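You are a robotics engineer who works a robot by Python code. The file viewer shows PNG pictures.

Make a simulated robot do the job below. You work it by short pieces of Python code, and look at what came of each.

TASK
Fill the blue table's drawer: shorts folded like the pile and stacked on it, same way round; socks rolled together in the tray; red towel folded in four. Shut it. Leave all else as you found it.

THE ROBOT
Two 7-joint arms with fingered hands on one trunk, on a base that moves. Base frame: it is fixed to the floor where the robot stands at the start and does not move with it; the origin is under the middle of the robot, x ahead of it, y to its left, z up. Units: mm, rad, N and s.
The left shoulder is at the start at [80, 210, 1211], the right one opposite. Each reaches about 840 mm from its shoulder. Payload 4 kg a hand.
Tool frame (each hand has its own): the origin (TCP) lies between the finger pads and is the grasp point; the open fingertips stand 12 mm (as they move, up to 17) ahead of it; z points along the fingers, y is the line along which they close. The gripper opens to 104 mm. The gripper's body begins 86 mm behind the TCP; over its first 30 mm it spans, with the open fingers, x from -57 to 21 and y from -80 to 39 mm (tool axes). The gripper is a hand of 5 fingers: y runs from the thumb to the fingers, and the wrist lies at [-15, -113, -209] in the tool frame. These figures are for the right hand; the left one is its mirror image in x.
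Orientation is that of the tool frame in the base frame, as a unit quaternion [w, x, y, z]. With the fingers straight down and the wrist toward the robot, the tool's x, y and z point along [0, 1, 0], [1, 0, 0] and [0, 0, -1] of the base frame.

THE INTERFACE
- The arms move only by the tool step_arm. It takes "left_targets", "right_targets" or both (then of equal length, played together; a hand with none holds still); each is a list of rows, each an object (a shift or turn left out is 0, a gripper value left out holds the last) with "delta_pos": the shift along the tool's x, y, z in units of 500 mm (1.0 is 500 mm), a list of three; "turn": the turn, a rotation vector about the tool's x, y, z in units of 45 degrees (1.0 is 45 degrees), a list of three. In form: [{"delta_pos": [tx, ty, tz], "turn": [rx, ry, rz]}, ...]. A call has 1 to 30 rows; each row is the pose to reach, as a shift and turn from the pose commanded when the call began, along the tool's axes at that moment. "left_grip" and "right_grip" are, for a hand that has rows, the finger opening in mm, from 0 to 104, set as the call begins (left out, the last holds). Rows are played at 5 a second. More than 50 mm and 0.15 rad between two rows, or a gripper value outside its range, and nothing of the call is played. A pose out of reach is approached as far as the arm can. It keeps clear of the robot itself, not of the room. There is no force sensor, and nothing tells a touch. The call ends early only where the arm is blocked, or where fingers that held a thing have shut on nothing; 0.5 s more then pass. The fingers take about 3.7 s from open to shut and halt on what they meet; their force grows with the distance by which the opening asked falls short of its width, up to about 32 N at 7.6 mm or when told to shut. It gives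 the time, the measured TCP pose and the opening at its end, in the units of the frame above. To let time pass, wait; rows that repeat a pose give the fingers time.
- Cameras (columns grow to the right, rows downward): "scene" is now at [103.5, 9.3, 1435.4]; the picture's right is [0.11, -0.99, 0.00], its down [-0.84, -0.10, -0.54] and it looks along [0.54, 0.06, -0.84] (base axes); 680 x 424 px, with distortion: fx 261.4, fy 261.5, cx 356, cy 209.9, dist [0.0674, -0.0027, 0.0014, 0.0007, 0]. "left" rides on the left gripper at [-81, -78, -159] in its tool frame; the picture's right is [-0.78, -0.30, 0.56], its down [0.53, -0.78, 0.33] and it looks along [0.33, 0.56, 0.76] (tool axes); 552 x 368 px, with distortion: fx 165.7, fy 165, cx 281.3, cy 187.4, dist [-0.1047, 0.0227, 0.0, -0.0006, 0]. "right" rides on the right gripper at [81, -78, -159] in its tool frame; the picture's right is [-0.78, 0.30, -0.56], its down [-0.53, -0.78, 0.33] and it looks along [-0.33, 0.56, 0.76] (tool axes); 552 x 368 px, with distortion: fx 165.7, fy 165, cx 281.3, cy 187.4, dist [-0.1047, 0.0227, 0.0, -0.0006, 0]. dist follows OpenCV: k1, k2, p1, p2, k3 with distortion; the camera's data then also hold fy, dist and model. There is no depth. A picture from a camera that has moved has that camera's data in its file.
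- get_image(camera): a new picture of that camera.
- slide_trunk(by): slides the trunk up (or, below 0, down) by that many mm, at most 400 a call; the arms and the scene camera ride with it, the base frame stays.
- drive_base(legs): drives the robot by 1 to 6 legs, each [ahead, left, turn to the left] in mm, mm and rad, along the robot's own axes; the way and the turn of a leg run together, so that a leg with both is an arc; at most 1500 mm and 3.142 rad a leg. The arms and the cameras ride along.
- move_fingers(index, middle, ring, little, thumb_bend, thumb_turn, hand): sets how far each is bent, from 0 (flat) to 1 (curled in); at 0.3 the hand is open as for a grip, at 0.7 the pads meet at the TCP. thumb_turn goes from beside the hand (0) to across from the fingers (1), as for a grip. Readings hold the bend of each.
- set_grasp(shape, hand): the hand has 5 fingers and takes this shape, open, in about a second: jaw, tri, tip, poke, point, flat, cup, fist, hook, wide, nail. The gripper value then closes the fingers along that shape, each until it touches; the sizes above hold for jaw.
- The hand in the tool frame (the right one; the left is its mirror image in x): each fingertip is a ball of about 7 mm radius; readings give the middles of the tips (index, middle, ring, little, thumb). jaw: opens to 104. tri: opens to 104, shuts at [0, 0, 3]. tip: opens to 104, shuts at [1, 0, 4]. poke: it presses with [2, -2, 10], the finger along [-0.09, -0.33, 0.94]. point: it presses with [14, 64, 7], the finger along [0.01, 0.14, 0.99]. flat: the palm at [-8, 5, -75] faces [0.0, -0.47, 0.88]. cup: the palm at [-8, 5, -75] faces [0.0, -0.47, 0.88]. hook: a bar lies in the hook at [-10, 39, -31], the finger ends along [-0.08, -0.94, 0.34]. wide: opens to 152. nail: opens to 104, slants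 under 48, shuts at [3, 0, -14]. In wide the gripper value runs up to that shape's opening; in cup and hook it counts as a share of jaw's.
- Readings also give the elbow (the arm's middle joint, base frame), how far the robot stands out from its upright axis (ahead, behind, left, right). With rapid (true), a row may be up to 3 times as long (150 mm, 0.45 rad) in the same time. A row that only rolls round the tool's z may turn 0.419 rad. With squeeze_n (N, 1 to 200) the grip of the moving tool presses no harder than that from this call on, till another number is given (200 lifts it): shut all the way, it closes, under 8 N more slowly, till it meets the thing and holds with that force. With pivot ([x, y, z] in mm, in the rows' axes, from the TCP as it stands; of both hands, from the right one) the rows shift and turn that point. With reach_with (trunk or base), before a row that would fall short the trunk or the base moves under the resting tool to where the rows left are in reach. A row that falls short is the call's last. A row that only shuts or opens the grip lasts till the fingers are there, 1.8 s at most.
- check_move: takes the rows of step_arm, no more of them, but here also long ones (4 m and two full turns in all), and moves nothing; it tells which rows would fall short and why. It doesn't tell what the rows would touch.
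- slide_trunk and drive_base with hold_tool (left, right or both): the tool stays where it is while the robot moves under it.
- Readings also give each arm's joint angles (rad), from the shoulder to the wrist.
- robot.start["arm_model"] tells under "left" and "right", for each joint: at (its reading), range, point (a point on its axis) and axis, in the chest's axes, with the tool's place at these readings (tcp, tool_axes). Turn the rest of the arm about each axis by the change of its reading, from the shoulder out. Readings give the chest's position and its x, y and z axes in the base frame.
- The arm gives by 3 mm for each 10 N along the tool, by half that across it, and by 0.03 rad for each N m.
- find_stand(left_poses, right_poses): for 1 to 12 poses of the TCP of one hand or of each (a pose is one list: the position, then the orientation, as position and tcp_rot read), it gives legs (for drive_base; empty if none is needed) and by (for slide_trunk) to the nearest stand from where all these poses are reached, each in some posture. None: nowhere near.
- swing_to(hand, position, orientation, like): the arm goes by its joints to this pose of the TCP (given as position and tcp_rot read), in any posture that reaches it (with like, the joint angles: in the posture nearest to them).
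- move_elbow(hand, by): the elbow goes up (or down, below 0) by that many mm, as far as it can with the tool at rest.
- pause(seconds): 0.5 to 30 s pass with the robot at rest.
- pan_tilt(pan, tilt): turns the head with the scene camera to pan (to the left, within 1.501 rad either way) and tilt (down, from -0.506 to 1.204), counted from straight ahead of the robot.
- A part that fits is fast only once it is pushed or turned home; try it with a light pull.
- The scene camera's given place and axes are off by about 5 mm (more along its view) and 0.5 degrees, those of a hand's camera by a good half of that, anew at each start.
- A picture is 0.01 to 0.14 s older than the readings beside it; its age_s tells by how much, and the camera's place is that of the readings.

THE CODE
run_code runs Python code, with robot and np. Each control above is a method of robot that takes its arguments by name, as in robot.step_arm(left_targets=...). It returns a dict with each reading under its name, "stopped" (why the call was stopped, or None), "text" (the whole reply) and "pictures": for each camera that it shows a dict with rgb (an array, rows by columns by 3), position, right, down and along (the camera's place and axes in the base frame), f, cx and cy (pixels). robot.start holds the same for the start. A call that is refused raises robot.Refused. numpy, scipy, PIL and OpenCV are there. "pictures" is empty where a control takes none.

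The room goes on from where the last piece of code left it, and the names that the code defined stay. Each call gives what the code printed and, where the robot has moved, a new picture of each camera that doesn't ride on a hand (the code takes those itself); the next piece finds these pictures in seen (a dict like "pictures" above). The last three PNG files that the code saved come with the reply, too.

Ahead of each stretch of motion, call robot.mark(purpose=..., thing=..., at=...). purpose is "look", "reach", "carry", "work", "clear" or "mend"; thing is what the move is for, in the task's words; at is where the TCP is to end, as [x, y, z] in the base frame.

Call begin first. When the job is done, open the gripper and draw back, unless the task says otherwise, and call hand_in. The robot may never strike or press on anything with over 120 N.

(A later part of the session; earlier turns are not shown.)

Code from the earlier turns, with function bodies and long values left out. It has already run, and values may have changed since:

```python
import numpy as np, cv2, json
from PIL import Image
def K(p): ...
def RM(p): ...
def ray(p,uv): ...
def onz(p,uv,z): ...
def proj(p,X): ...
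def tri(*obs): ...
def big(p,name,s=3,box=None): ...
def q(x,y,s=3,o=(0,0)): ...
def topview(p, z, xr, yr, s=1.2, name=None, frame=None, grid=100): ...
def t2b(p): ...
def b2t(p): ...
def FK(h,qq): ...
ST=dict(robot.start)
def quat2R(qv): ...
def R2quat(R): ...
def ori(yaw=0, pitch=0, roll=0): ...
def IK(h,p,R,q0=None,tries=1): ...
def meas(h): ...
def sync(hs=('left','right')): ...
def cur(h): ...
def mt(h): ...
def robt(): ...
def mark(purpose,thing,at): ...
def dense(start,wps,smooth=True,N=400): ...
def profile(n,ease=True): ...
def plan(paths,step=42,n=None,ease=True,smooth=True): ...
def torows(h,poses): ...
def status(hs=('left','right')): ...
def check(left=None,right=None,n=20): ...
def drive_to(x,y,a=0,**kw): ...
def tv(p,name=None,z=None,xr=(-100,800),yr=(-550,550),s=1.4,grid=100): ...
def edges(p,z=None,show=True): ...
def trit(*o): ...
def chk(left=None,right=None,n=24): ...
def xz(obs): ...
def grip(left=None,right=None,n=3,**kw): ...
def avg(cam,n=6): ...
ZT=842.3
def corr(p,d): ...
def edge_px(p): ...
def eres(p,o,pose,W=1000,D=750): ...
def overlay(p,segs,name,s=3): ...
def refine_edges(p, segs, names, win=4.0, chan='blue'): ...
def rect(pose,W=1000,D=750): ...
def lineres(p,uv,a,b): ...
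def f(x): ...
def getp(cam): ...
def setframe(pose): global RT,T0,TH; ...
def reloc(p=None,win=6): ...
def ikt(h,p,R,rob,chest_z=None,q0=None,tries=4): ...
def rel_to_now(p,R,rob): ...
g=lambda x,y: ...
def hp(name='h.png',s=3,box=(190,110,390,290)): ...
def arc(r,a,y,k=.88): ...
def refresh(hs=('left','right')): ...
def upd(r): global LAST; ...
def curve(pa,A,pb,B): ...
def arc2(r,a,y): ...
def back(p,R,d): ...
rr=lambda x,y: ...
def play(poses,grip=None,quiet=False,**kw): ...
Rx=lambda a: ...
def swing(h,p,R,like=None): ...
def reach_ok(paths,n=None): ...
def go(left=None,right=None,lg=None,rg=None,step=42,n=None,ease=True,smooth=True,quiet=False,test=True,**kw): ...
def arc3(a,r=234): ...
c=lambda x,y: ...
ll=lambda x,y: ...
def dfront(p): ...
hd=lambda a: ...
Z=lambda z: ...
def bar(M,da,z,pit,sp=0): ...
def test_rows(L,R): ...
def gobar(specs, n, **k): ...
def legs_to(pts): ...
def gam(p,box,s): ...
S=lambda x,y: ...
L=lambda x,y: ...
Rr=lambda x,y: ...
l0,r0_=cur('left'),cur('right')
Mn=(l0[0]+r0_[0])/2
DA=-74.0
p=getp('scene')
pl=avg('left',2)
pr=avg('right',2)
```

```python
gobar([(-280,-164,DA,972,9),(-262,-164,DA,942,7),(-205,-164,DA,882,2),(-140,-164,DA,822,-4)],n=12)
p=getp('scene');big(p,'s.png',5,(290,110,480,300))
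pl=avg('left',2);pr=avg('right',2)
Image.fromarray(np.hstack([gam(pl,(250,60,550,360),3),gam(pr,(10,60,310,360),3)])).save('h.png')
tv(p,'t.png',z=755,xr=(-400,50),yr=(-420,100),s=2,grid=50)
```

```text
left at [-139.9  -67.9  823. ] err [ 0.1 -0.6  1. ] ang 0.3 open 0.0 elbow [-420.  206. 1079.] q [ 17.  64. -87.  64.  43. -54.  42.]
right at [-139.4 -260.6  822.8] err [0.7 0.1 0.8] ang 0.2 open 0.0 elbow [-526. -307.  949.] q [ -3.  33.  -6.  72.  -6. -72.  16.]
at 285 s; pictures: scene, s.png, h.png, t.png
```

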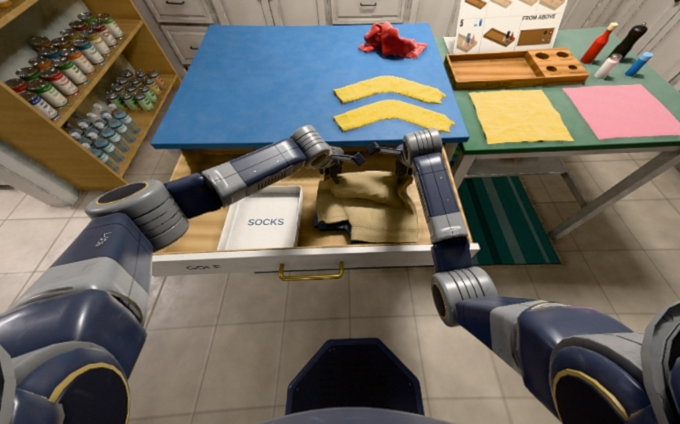

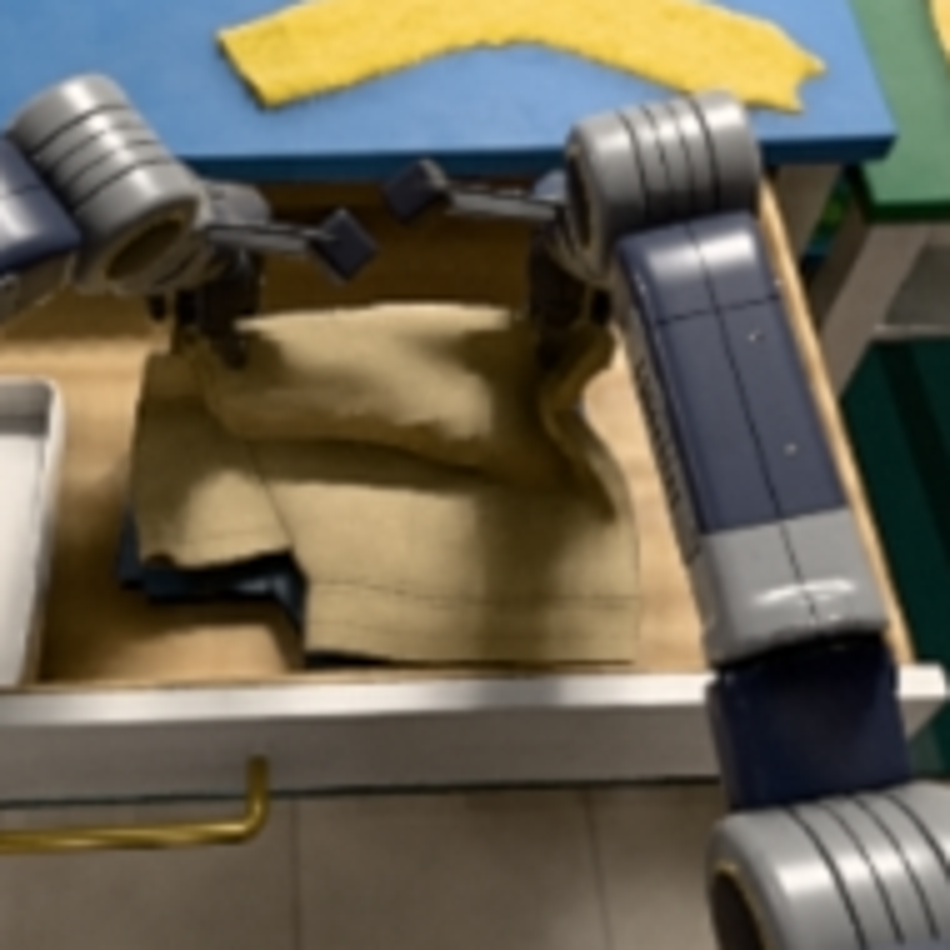

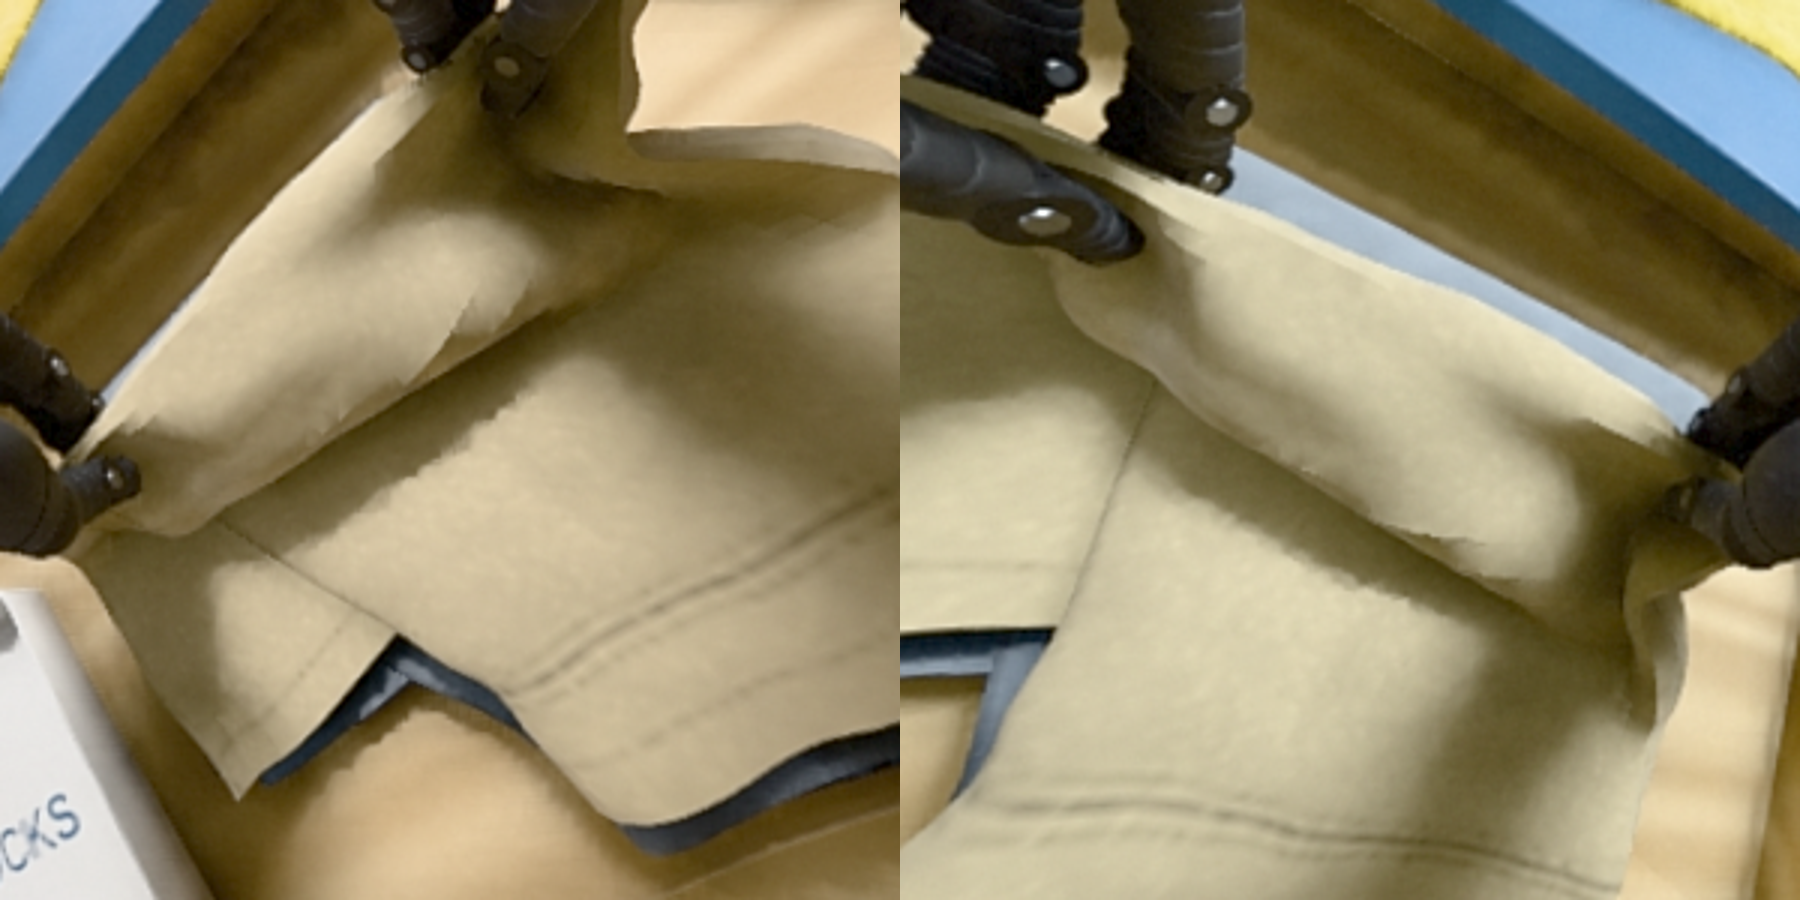

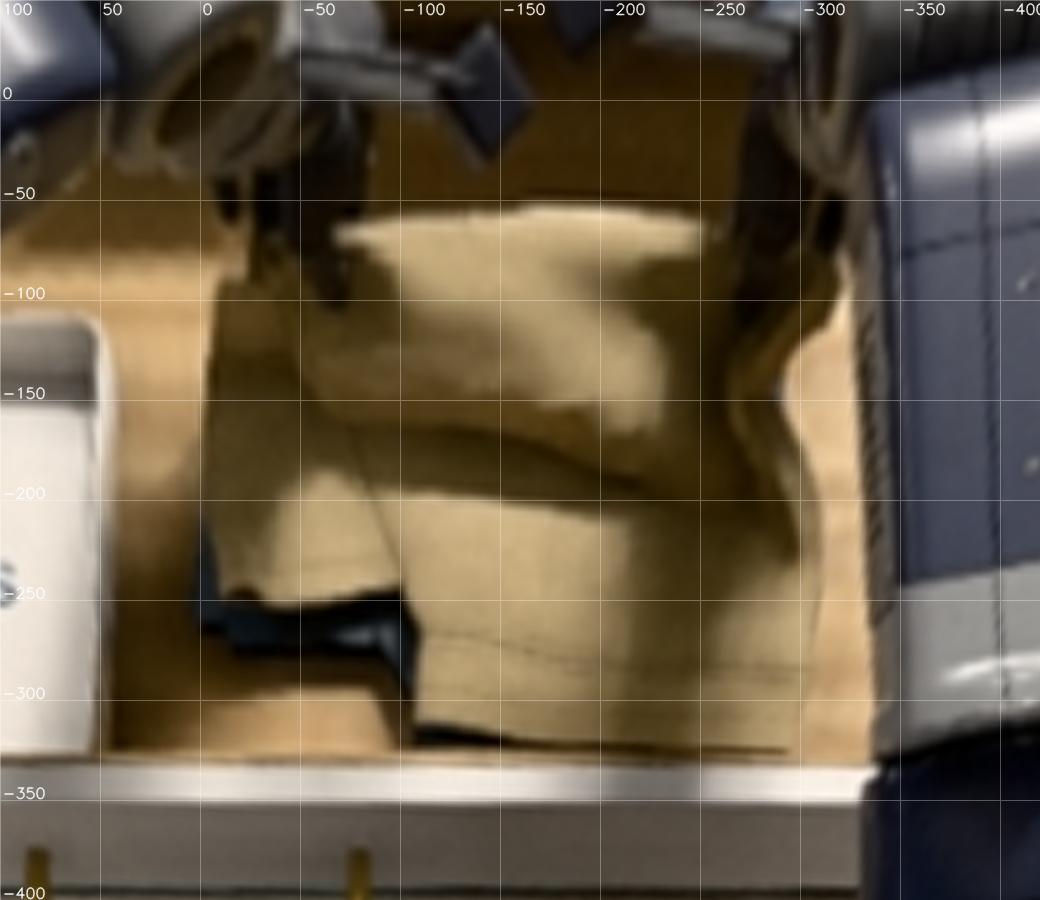

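```python
gobar([(-140,-164,DA,822,-4),(-95,-163,DA,797,-3),(-70,-162,DA,772,-1)],n=8)
p=getp('scene')
pl=avg('left',2);pr=avg('right',2)
Image.fromarray(np.hstack([gam(pl,(200,60,500,360),3),gam(pr,(60,60,360,360),3)])).save('h.png')
tv(p,'t.png',z=755,xr=(-400,50),yr=(-420,100),s=2,grid=50)
```

```text
left at [-69.6 -65.2 773. ] err [0.3 0.1 1. ] ang 0.2 open 0.0 elbow [-409.  147. 1070.] q [  4.  62. -82.  35.  51. -38.  27.]
right at [ -69.9 -258.2  773.7] err [0.1 0.5 1.7] ang 0.3 open 0.0 elbow [-481. -302.  979.] q [ -4.  43.  -6.  45.  -7. -53.  19.]
at 289 s; pictures: scene, h.png, t.png
```

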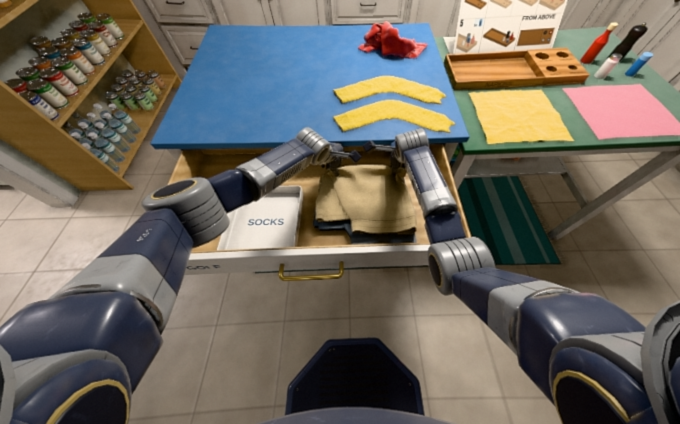

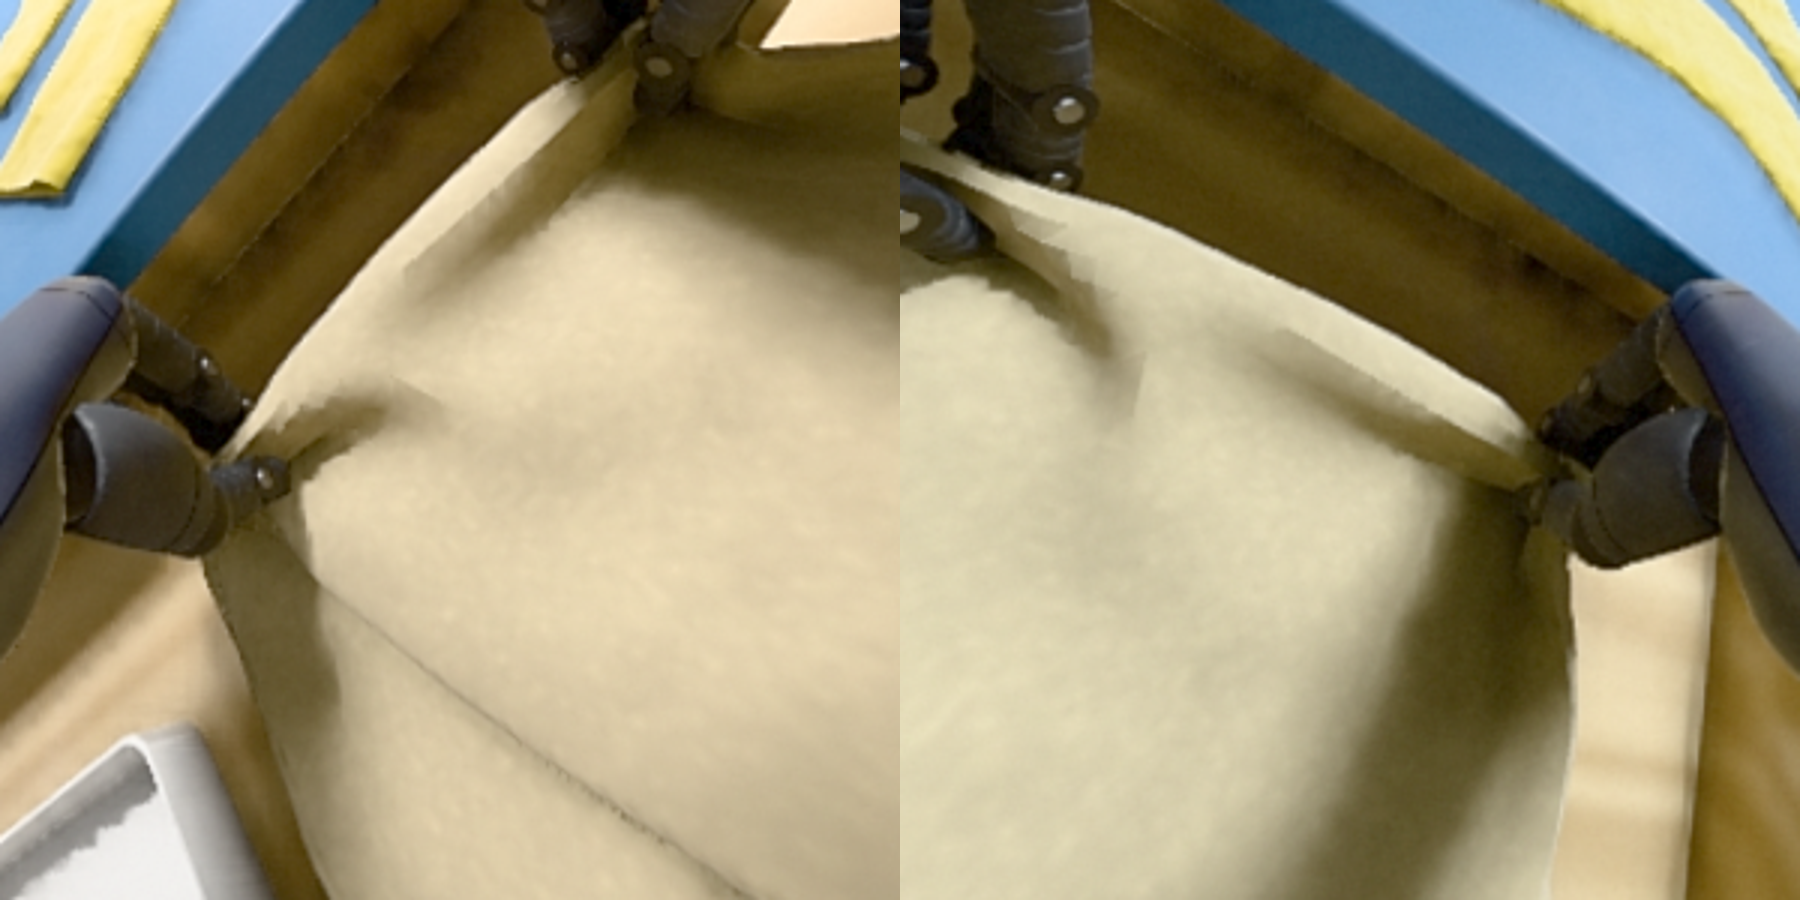

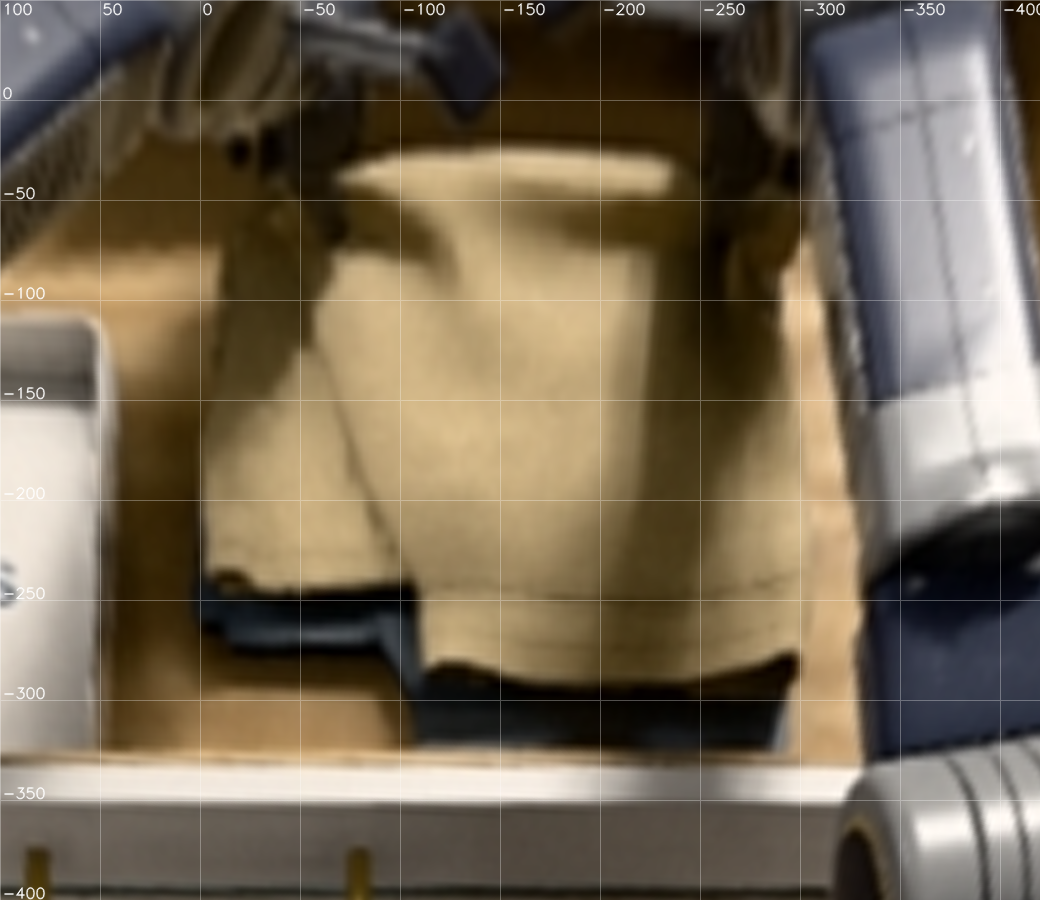

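```python
gobar([(-70,-162,DA,772,-1),(-80,-163,DA,767,-7),(-93,-163,DA,765,-14)],n=6)
p=getp('scene')
pl=avg('left',2);pr=avg('right',2)
Image.fromarray(np.hstack([gam(pl,(200,60,552,368),2),gam(pr,(10,60,362,368),2)])).save('h.png')
tv(p,'t.png',z=762,xr=(-400,50),yr=(-420,100),s=2,grid=50)
```

```text
left at [-91.5 -67.3 765.5] err [ 1.4 -1.   0.5] ang 0.4 open 0.0 elbow [-400.  108. 1082.] q [ -4.  65. -76.  22.  62. -49.  14.]
right at [ -92.1 -259.2  766.4] err [1.  0.5 1.4] ang 0.1 open 0.0 elbow [-455. -300. 1002.] q [ -4.  50.  -4.  36.  -3. -63.  14.]
at 291 s; pictures: scene, h.png, t.png
```

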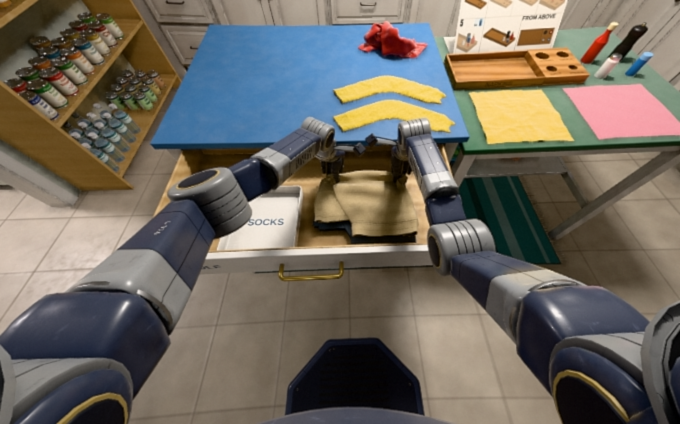

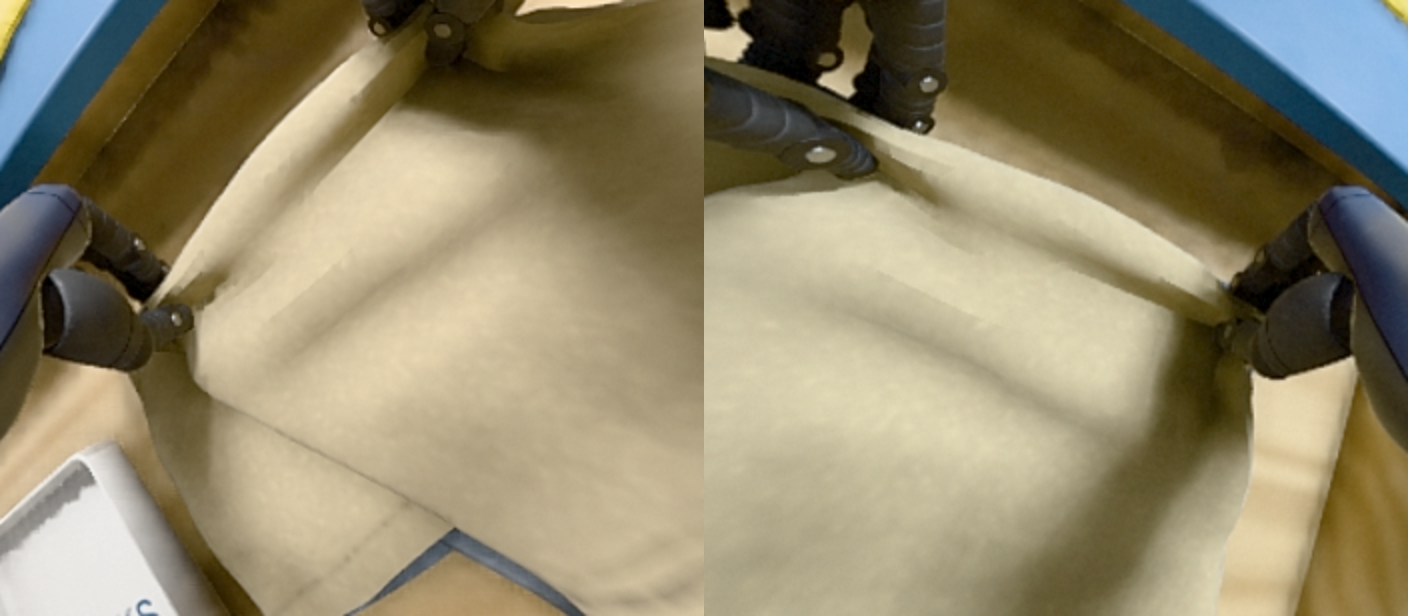

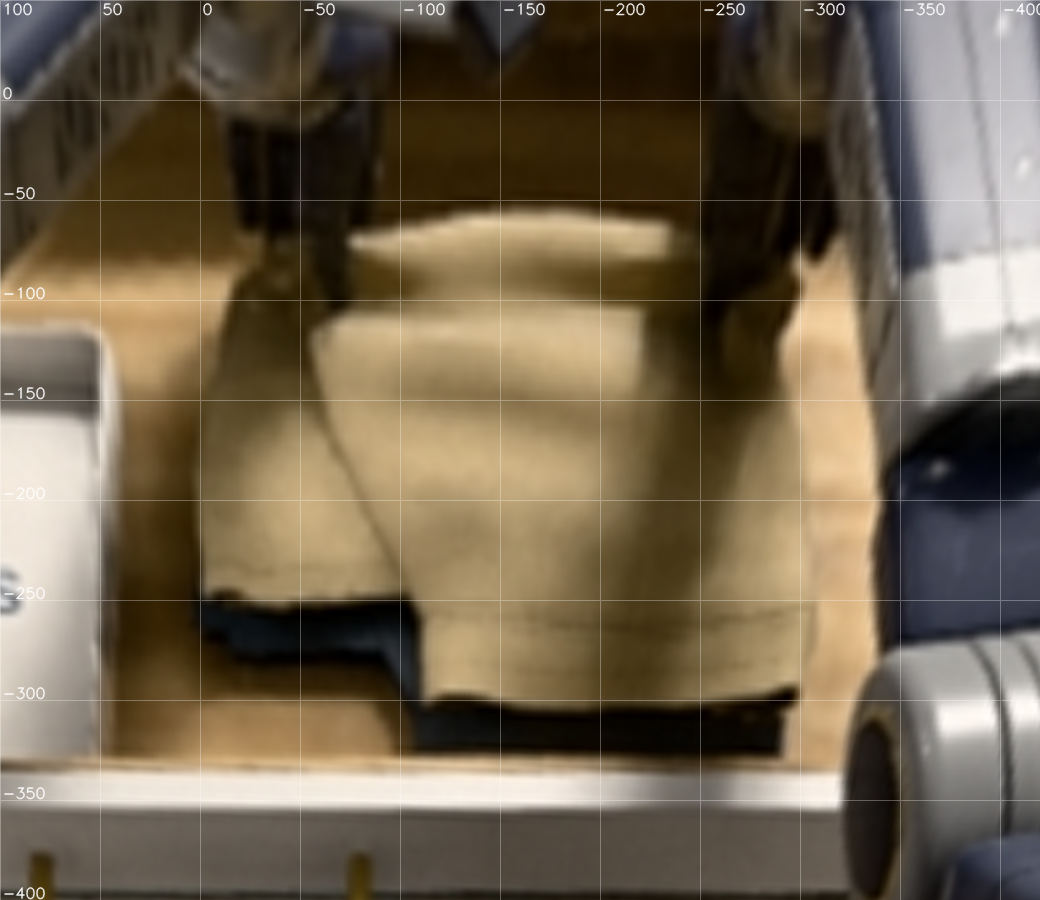

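```python
mark('clear','shorts',(-130,-270,900))
grip(left=36,right=36,n=4)
l,r=cur('left'),cur('right')
go(left=[(l[0]+[-3,0,45],None),((-120,-20,900),ori(-20,5))],right=[(r[0]+[-3,0,45],None),((-120,-300,900),ori(0,5))])
p=avg('scene',3)
pl=avg('left',2);pr=avg('right',2)
Image.fromarray(np.hstack([gam(pl,(200,100,500,368),3),gam(pr,(60,100,360,368),3)])).save('h.png')
tv(p,'t.png',z=762,xr=(-400,50),yr=(-420,100),s=2,grid=50)
```

```text
left at [-91.8 -66.9 765. ] err [ 1.2 -0.6  0. ] ang 0.3 open 37.0 elbow [-400.  108. 1082.] q [ -4.  65. -76.  22.  62. -49.  14.]
right at [ -92.1 -259.7  765.8] err [0.9 0.  0.8] ang 0.1 open 26.0 elbow [-457. -300. 1002.] q [ -4.  50.  -4.  36.  -3. -63.  15.]
left at [-119.6  -20.3  900.2] err [ 0.4 -0.3  0.2] ang 0.3 open 37.0 elbow [-441.  264. 1098.] q [ 30.  68. -85.  76.  46. -52.  33.]
right at [-119.6 -299.6  900.1] err [0.4 0.4 0.1] ang 0.1 open 33.8 elbow [-517. -321.  954.] q [  3.  35.  -4.  81.   1. -73.   1.]
at 295 s; pictures: scene, h.png, t.png
```

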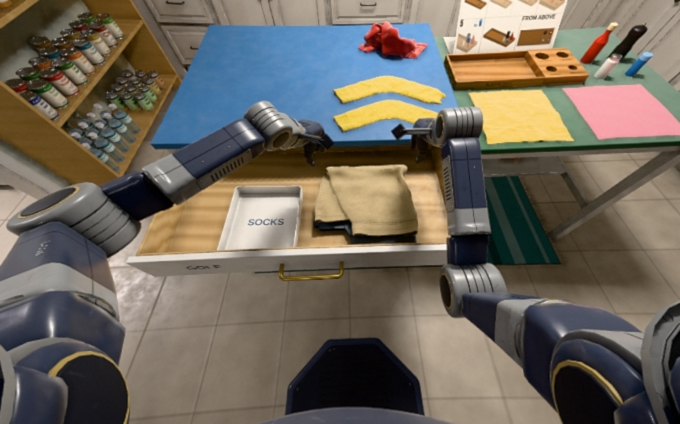

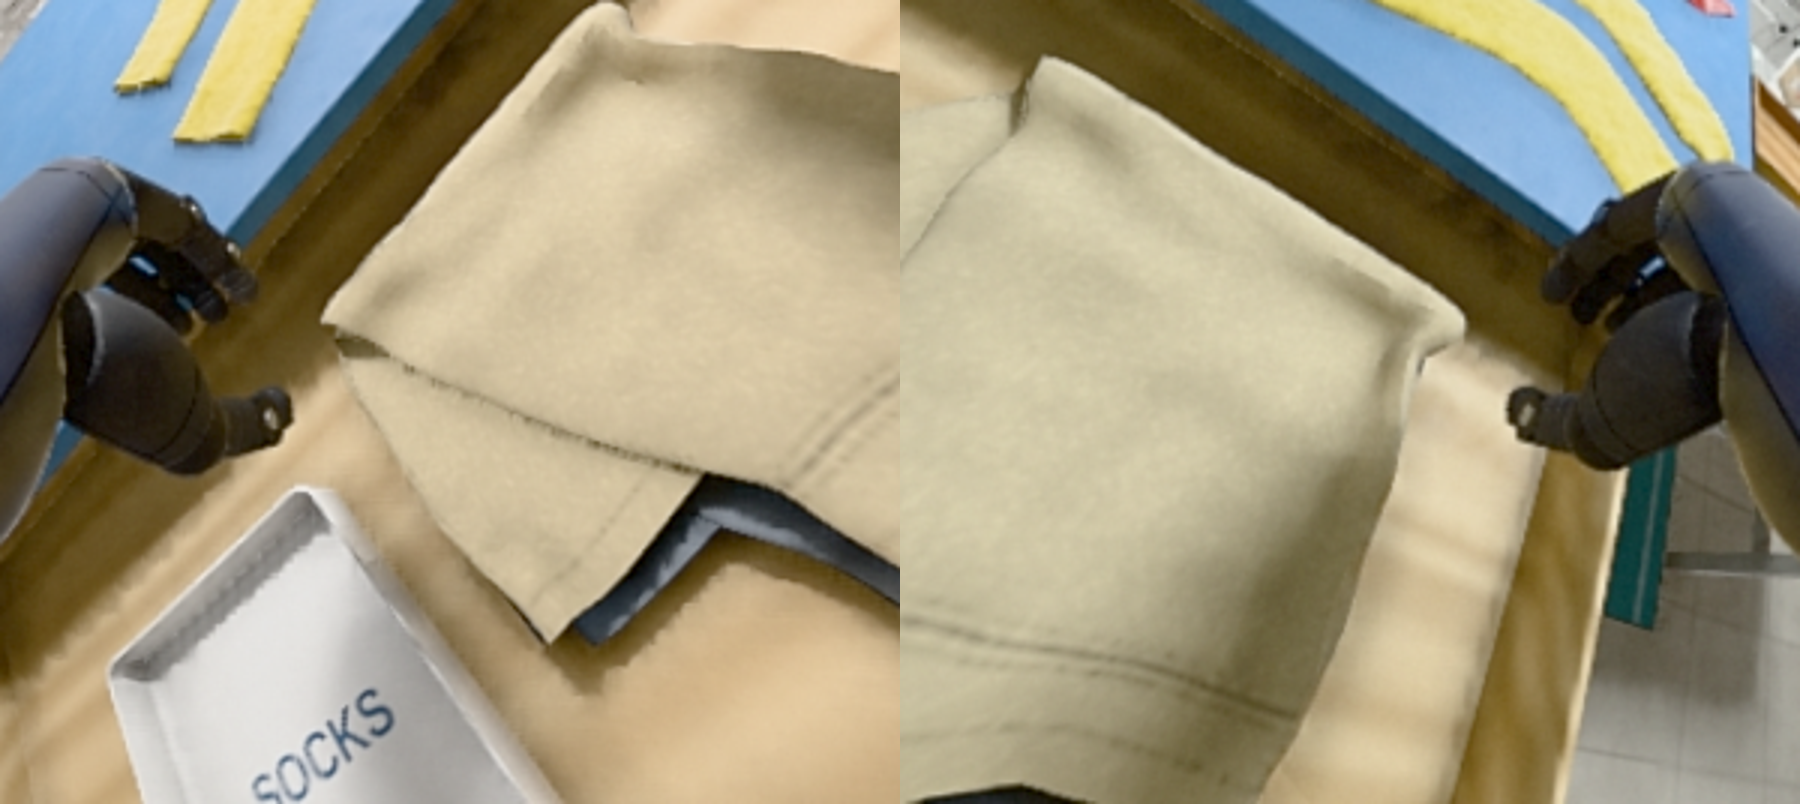

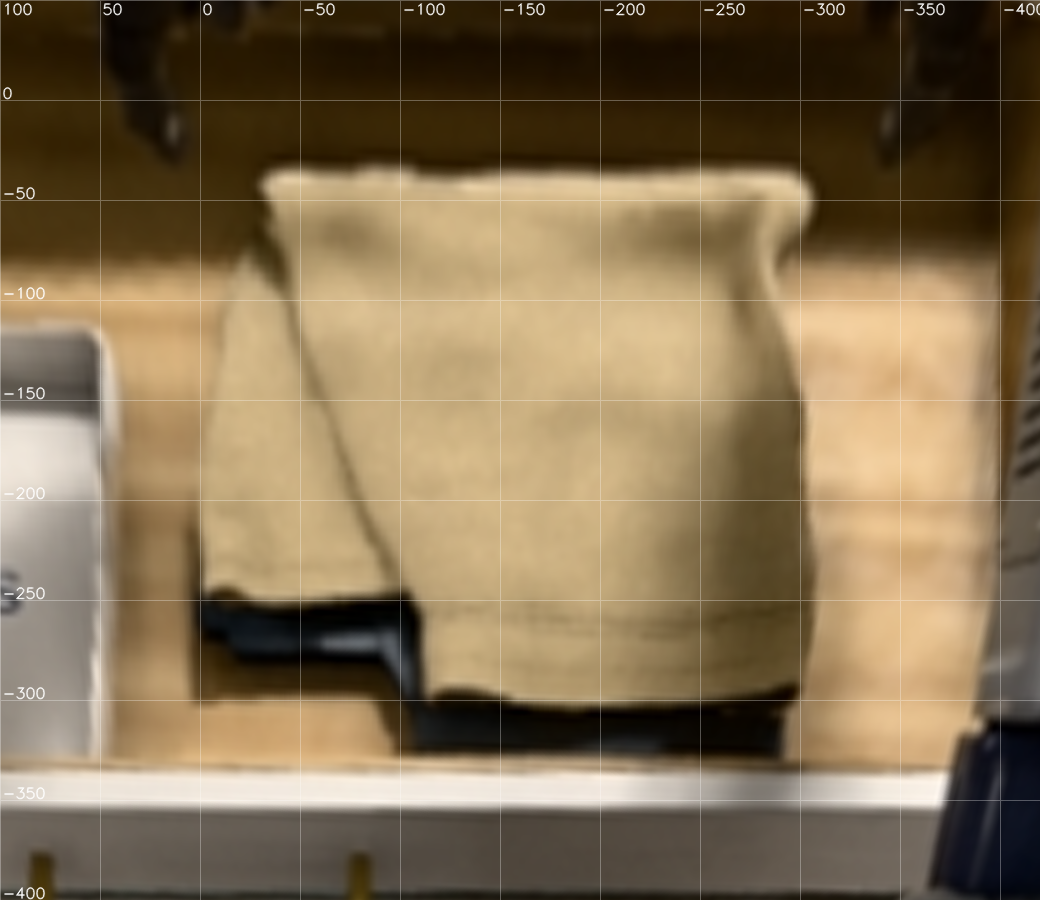

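```python
L=lambda x,y:(pl,q(x,y,3,(200,100))); Rr=lambda x,y:(pr,q(x-900,y,3,(60,100)))
def TVs(x,y,z=762,x1=50,y1=100,s=2): 
    return (p,np.ravel(proj(p,t2b([x1-y/s,y1-x/s,z]))))
print('spine L',trit(TVs(262,180),L(323,318),Rr(1042,58)))
print('spine R',trit(TVs(810,190),L(612,4),Rr(1465,322)))
print('hem',trit(TVs(205,597),L(548,642)))
Image.fromarray(np.hstack([gam(pl,(300,60,552,368),3),gam(pr,(10,60,262,368),3)])).save('h.png')
big(p,'s.png',8,(300,150,430,260))
```

```text
spine L (array([-61.1, -35.6, 786.1]), [1.8, 2.2, 1.0])
spine R (array([ -71.7, -294.7,  792. ]), [1.7, 1.8, 2.6])
hem (array([-249.4,   -2.6,  763.6]), [0.1, 0.1])
at 295 s; pictures: h.png, s.png
```

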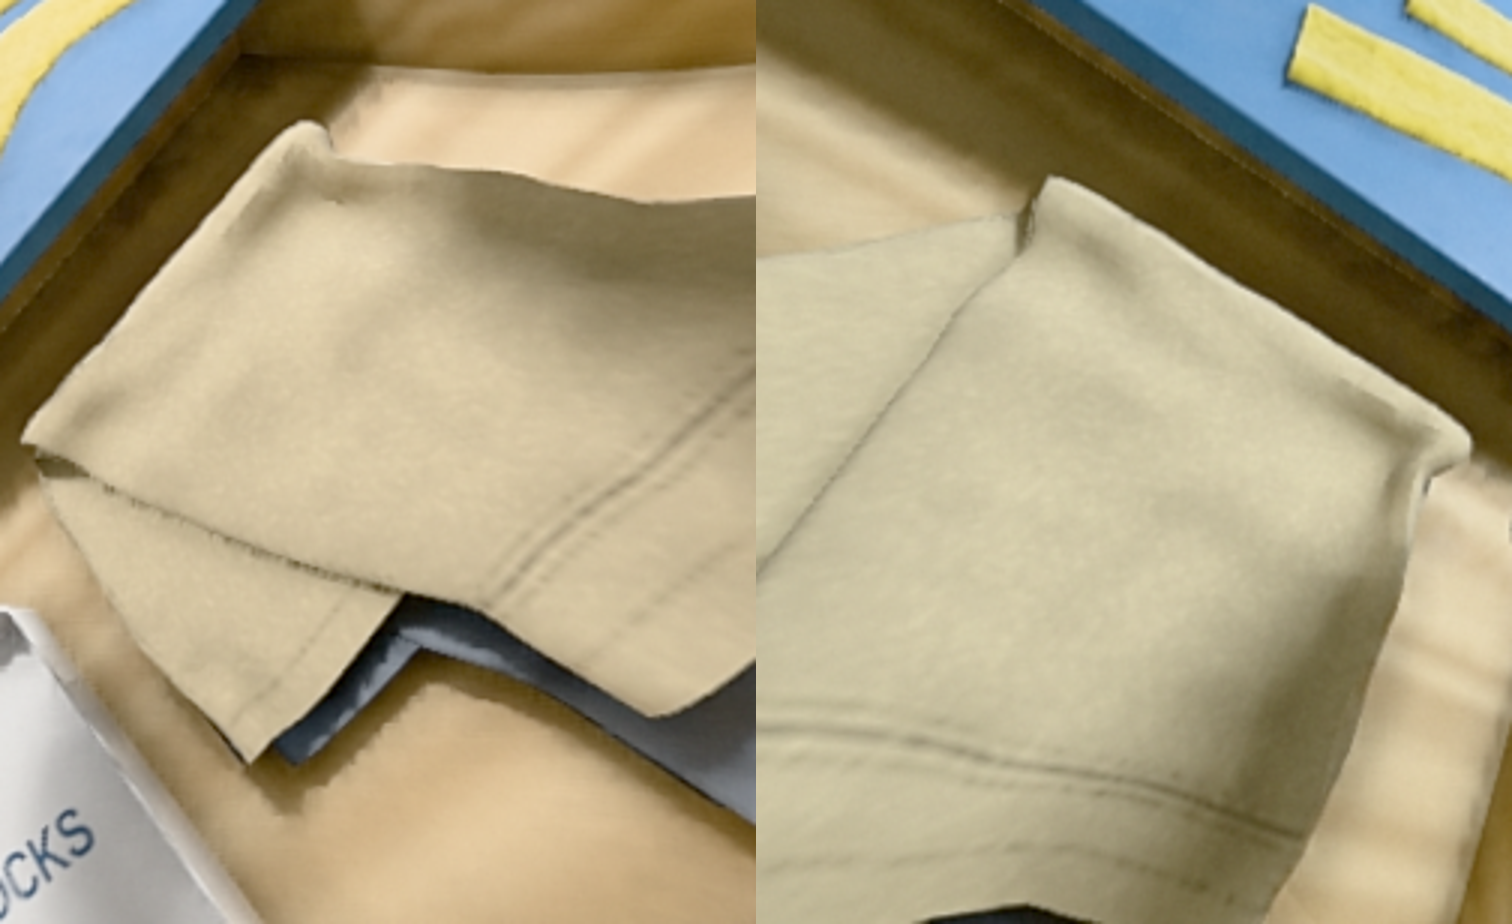

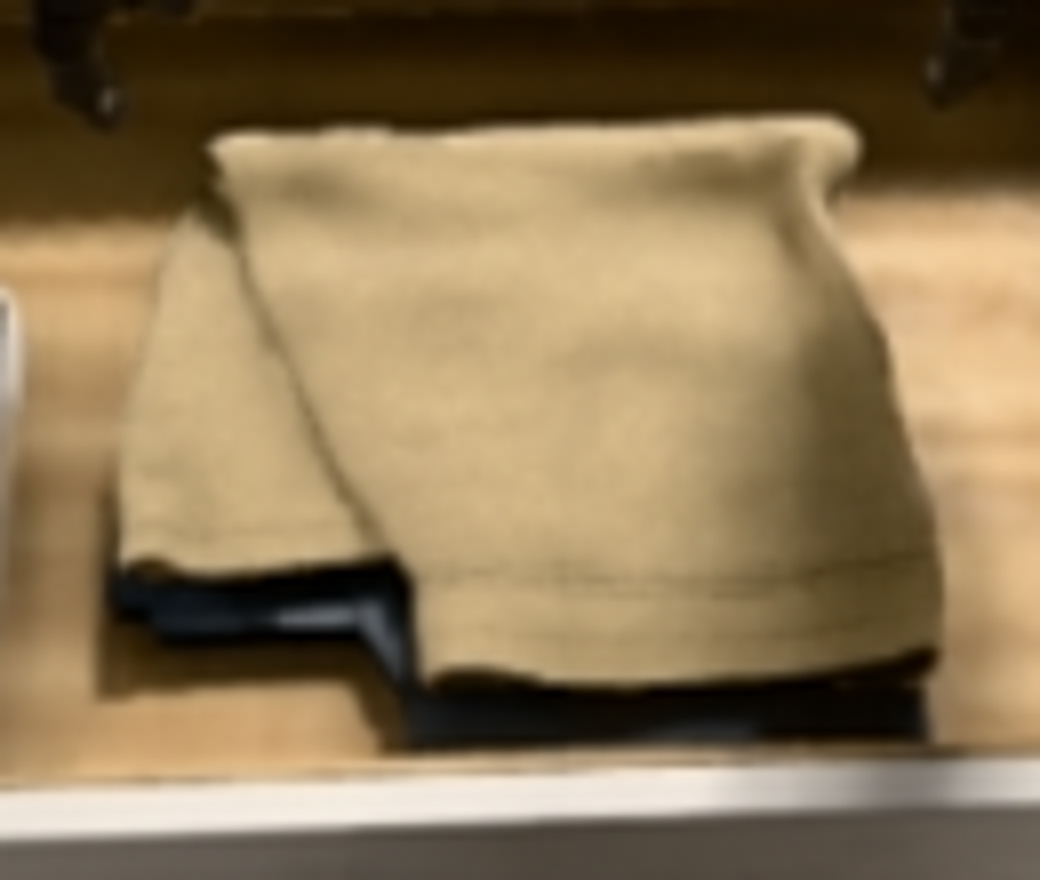

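```python
mark('reach','socks',(215,-420,856))
drive_to(-405,-245,0)
p=reloc(win=10);sync();status()
p=avg('scene',4);big(p,'s.png',2)
tv(p,'t.png',z=ZT+8,xr=(-20,420),yr=(-540,20),s=2.4,grid=50)
pl=avg('left',3);pr=avg('right',3)
Image.fromarray(np.hstack([gam(pl,(200,60,552,368),2),gam(pr,(10,60,362,368),2)])).save('h.png')
```

```text
stopped None robot [-401.736, -251.206, 0.01]
reloc [2.5354, 0.0191, 0.004] {'front': 50, 'right': 55, 'back': 74, 'left': 56} res 0.11
robot [-405.271, -249.609, 0.006]
left at [ 226.3 -163.1  900.4] err [0. 0. 0.] ang 0.0 open 37.0 elbow [ -96.  120. 1097.] q [ 30.  68. -85.  76.  46. -52.  33.]
right at [ 226.8 -442.9  900.7] err [0. 0. 0.] ang 0.0 open 33.8 elbow [-171. -466.  954.] q [  3.  34.  -4.  81.   1. -73.   1.]
at 298 s; pictures: scene, s.png, t.png, h.png
```

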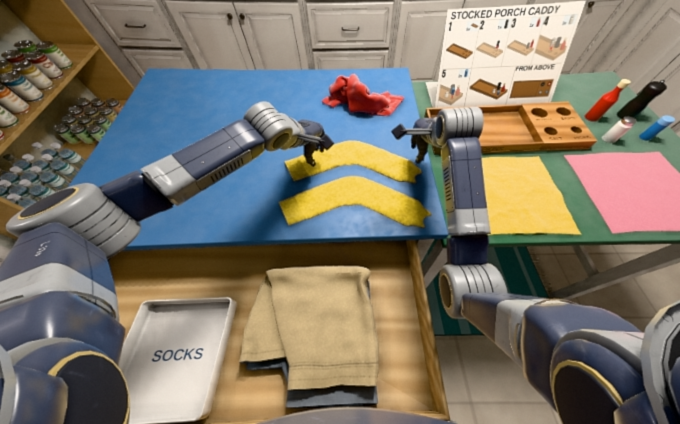

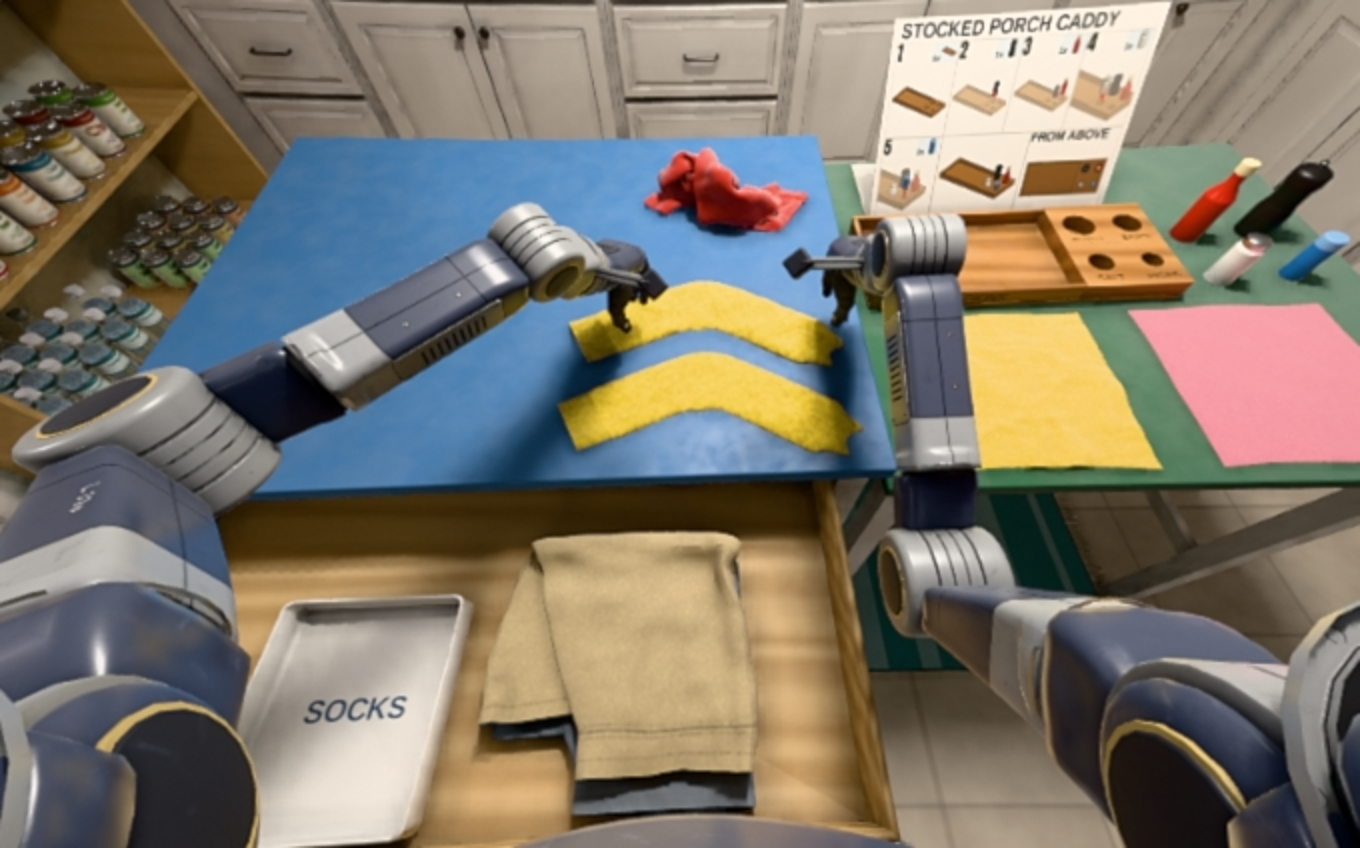

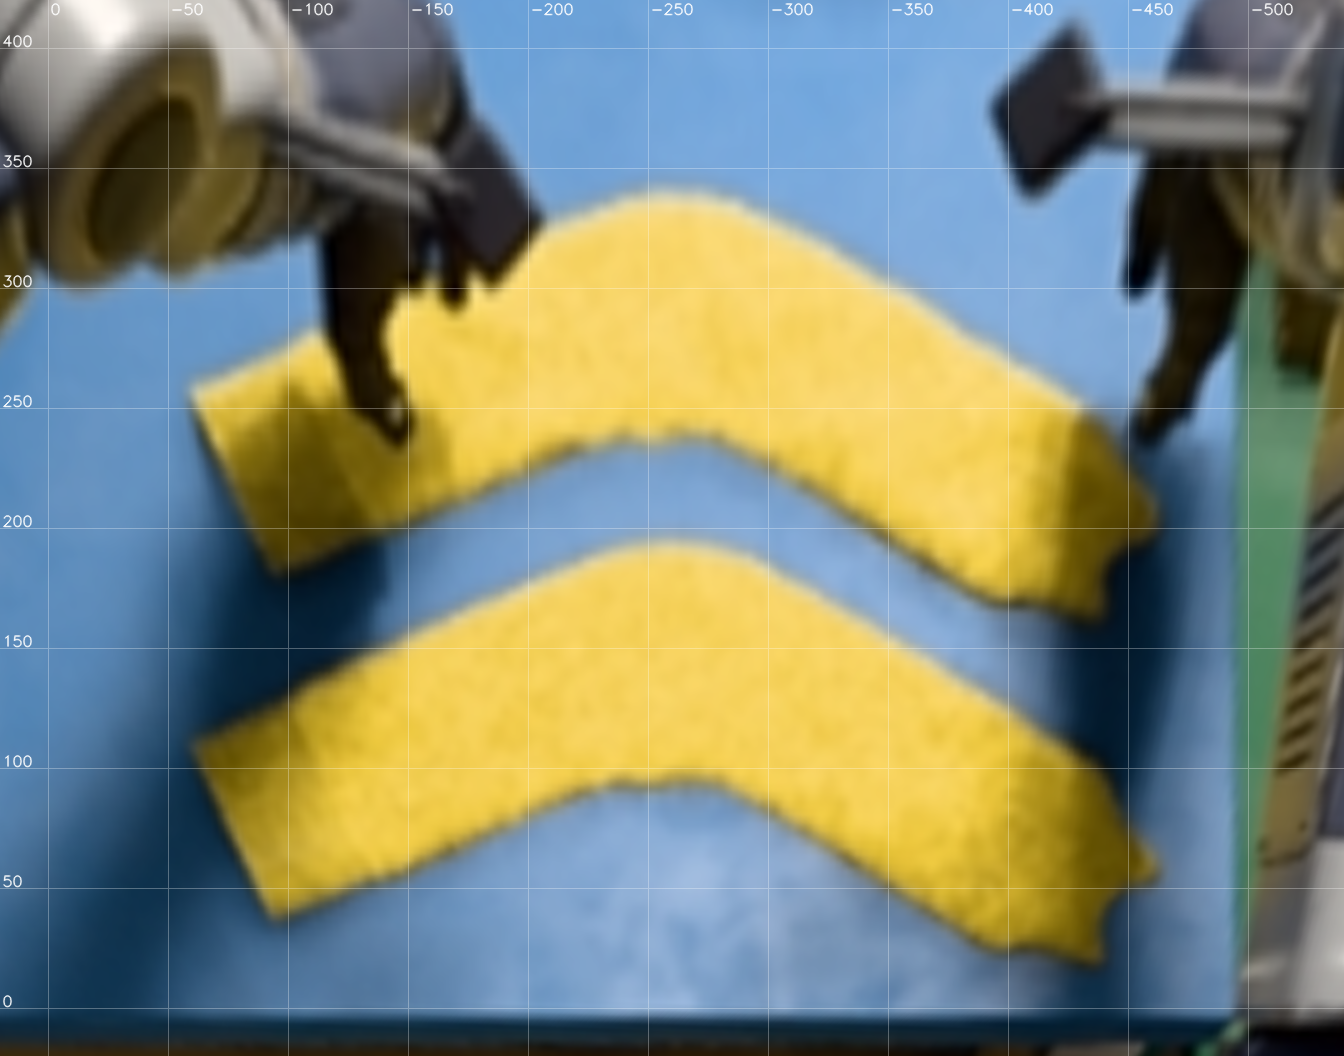

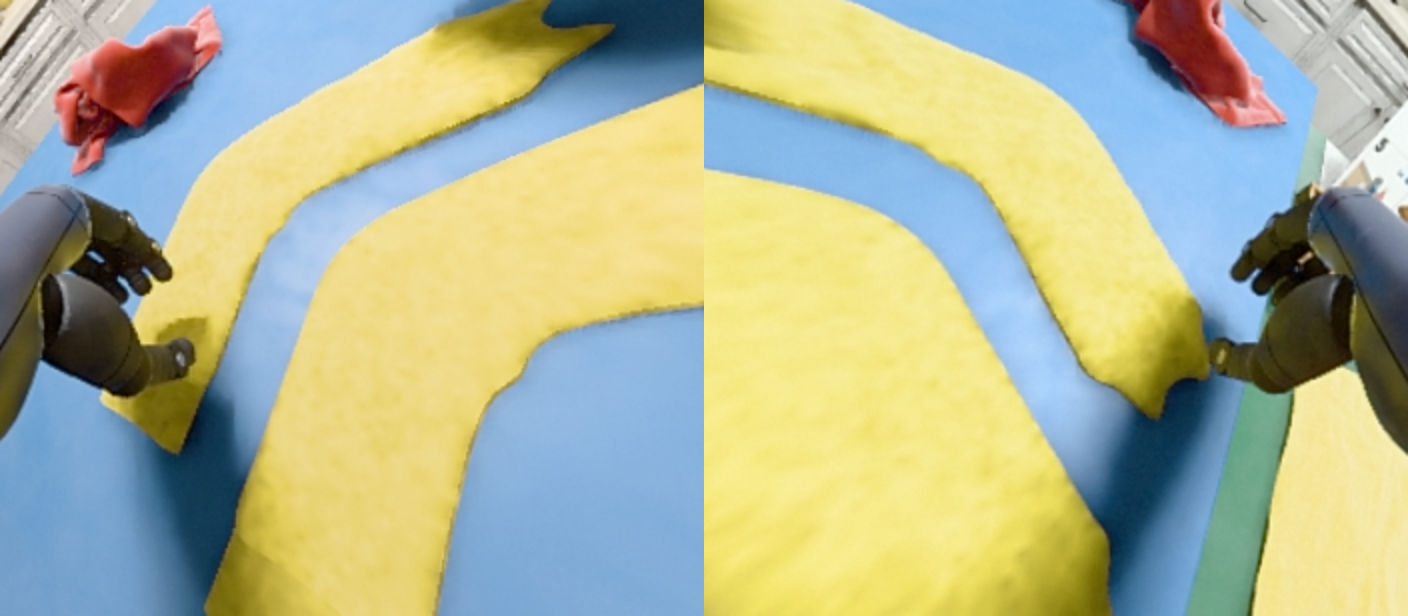

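```python
YL,YR=-66,60
oL=np.array([235.6,-115.7,0]);oR=np.array([212.5,-403,0])
cL=oL+21*hd(YL);cR=oR+21*hd(YR)
go(left=[(oL+Z(880),ori(YL,0)),(oL+Z(862),ori(YL,0))],right=[(oR+Z(880),ori(YR,0)),(oR+Z(862),ori(YR,0))],lg=44,rg=44)
go(left=[(oL+Z(852.5),None)],right=[(oR+Z(852.5),None)],n=2,test=False)
hp('h0.png')
go(left=[(cL+Z(852.5),None)],right=[(cR+Z(852.5),None)],lg=0,rg=0,n=9,ease=False,test=False)
hp('h1.png')
print(ST['left_fingertips'],ST['right_fingertips'])
p=getp('scene');big(p,'s.png',5,(260,110,460,250))
```

```text
left at [ 235.3 -115.4  861.9] err [-0.3  0.3 -0.1] ang 0.3 open 43.2 elbow [ -83.   97. 1094.] q [ 25.  68. -74.  43.  95. -62. -59.]
right at [ 212.5 -402.8  861.8] err [-0.   0.2 -0.2] ang 0.1 open 41.0 elbow [-124. -493.  991.] q [ 10.  46.  -7.  56.  38. -84. -62.]
left at [ 236.1 -115.5  854.1] err [0.5 0.2 1.6] ang 0.4 open 43.5 elbow [ -83.   93. 1090.] q [ 24.  67. -73.  42.  95. -61. -61.]
right at [ 212.7 -402.6  853.5] err [0.2 0.4 1. ] ang 0.2 open 41.2 elbow [-125. -492.  989.] q [ 10.  46.  -7.  55.  38. -83. -62.]
left at [ 244.7 -135.   855.3] err [ 0.5 -0.1  2.8] ang 0.4 open 0.0 elbow [ -72.   78. 1097.] q [ 20.  68. -74.  38.  97. -60. -60.]
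right at [ 222.8 -385.4  854. ] err [-0.2 -0.6  1.5] ang 0.1 open 0.0 elbow [-117. -486.  997.] q [  8.  48.  -8.  52.  38. -81. -61.]
[[-5.9, 5.8, 5.0], [11.3, 4.4, 4.1], [27.8, -0.2, 0.2], [43.0, 2.4, -12.3], [0.2, -10.2, 4.9]] [[5.6, 2.8, 3.7], [-11.4, 2.8, 4.0], [-26.6, 0.2, -0.2], [-42.7, 2.4, -11.6], [0.5, -11.0, 4.4]]
at 304 s; pictures: scene, h0.png, h1.png, s.png
```

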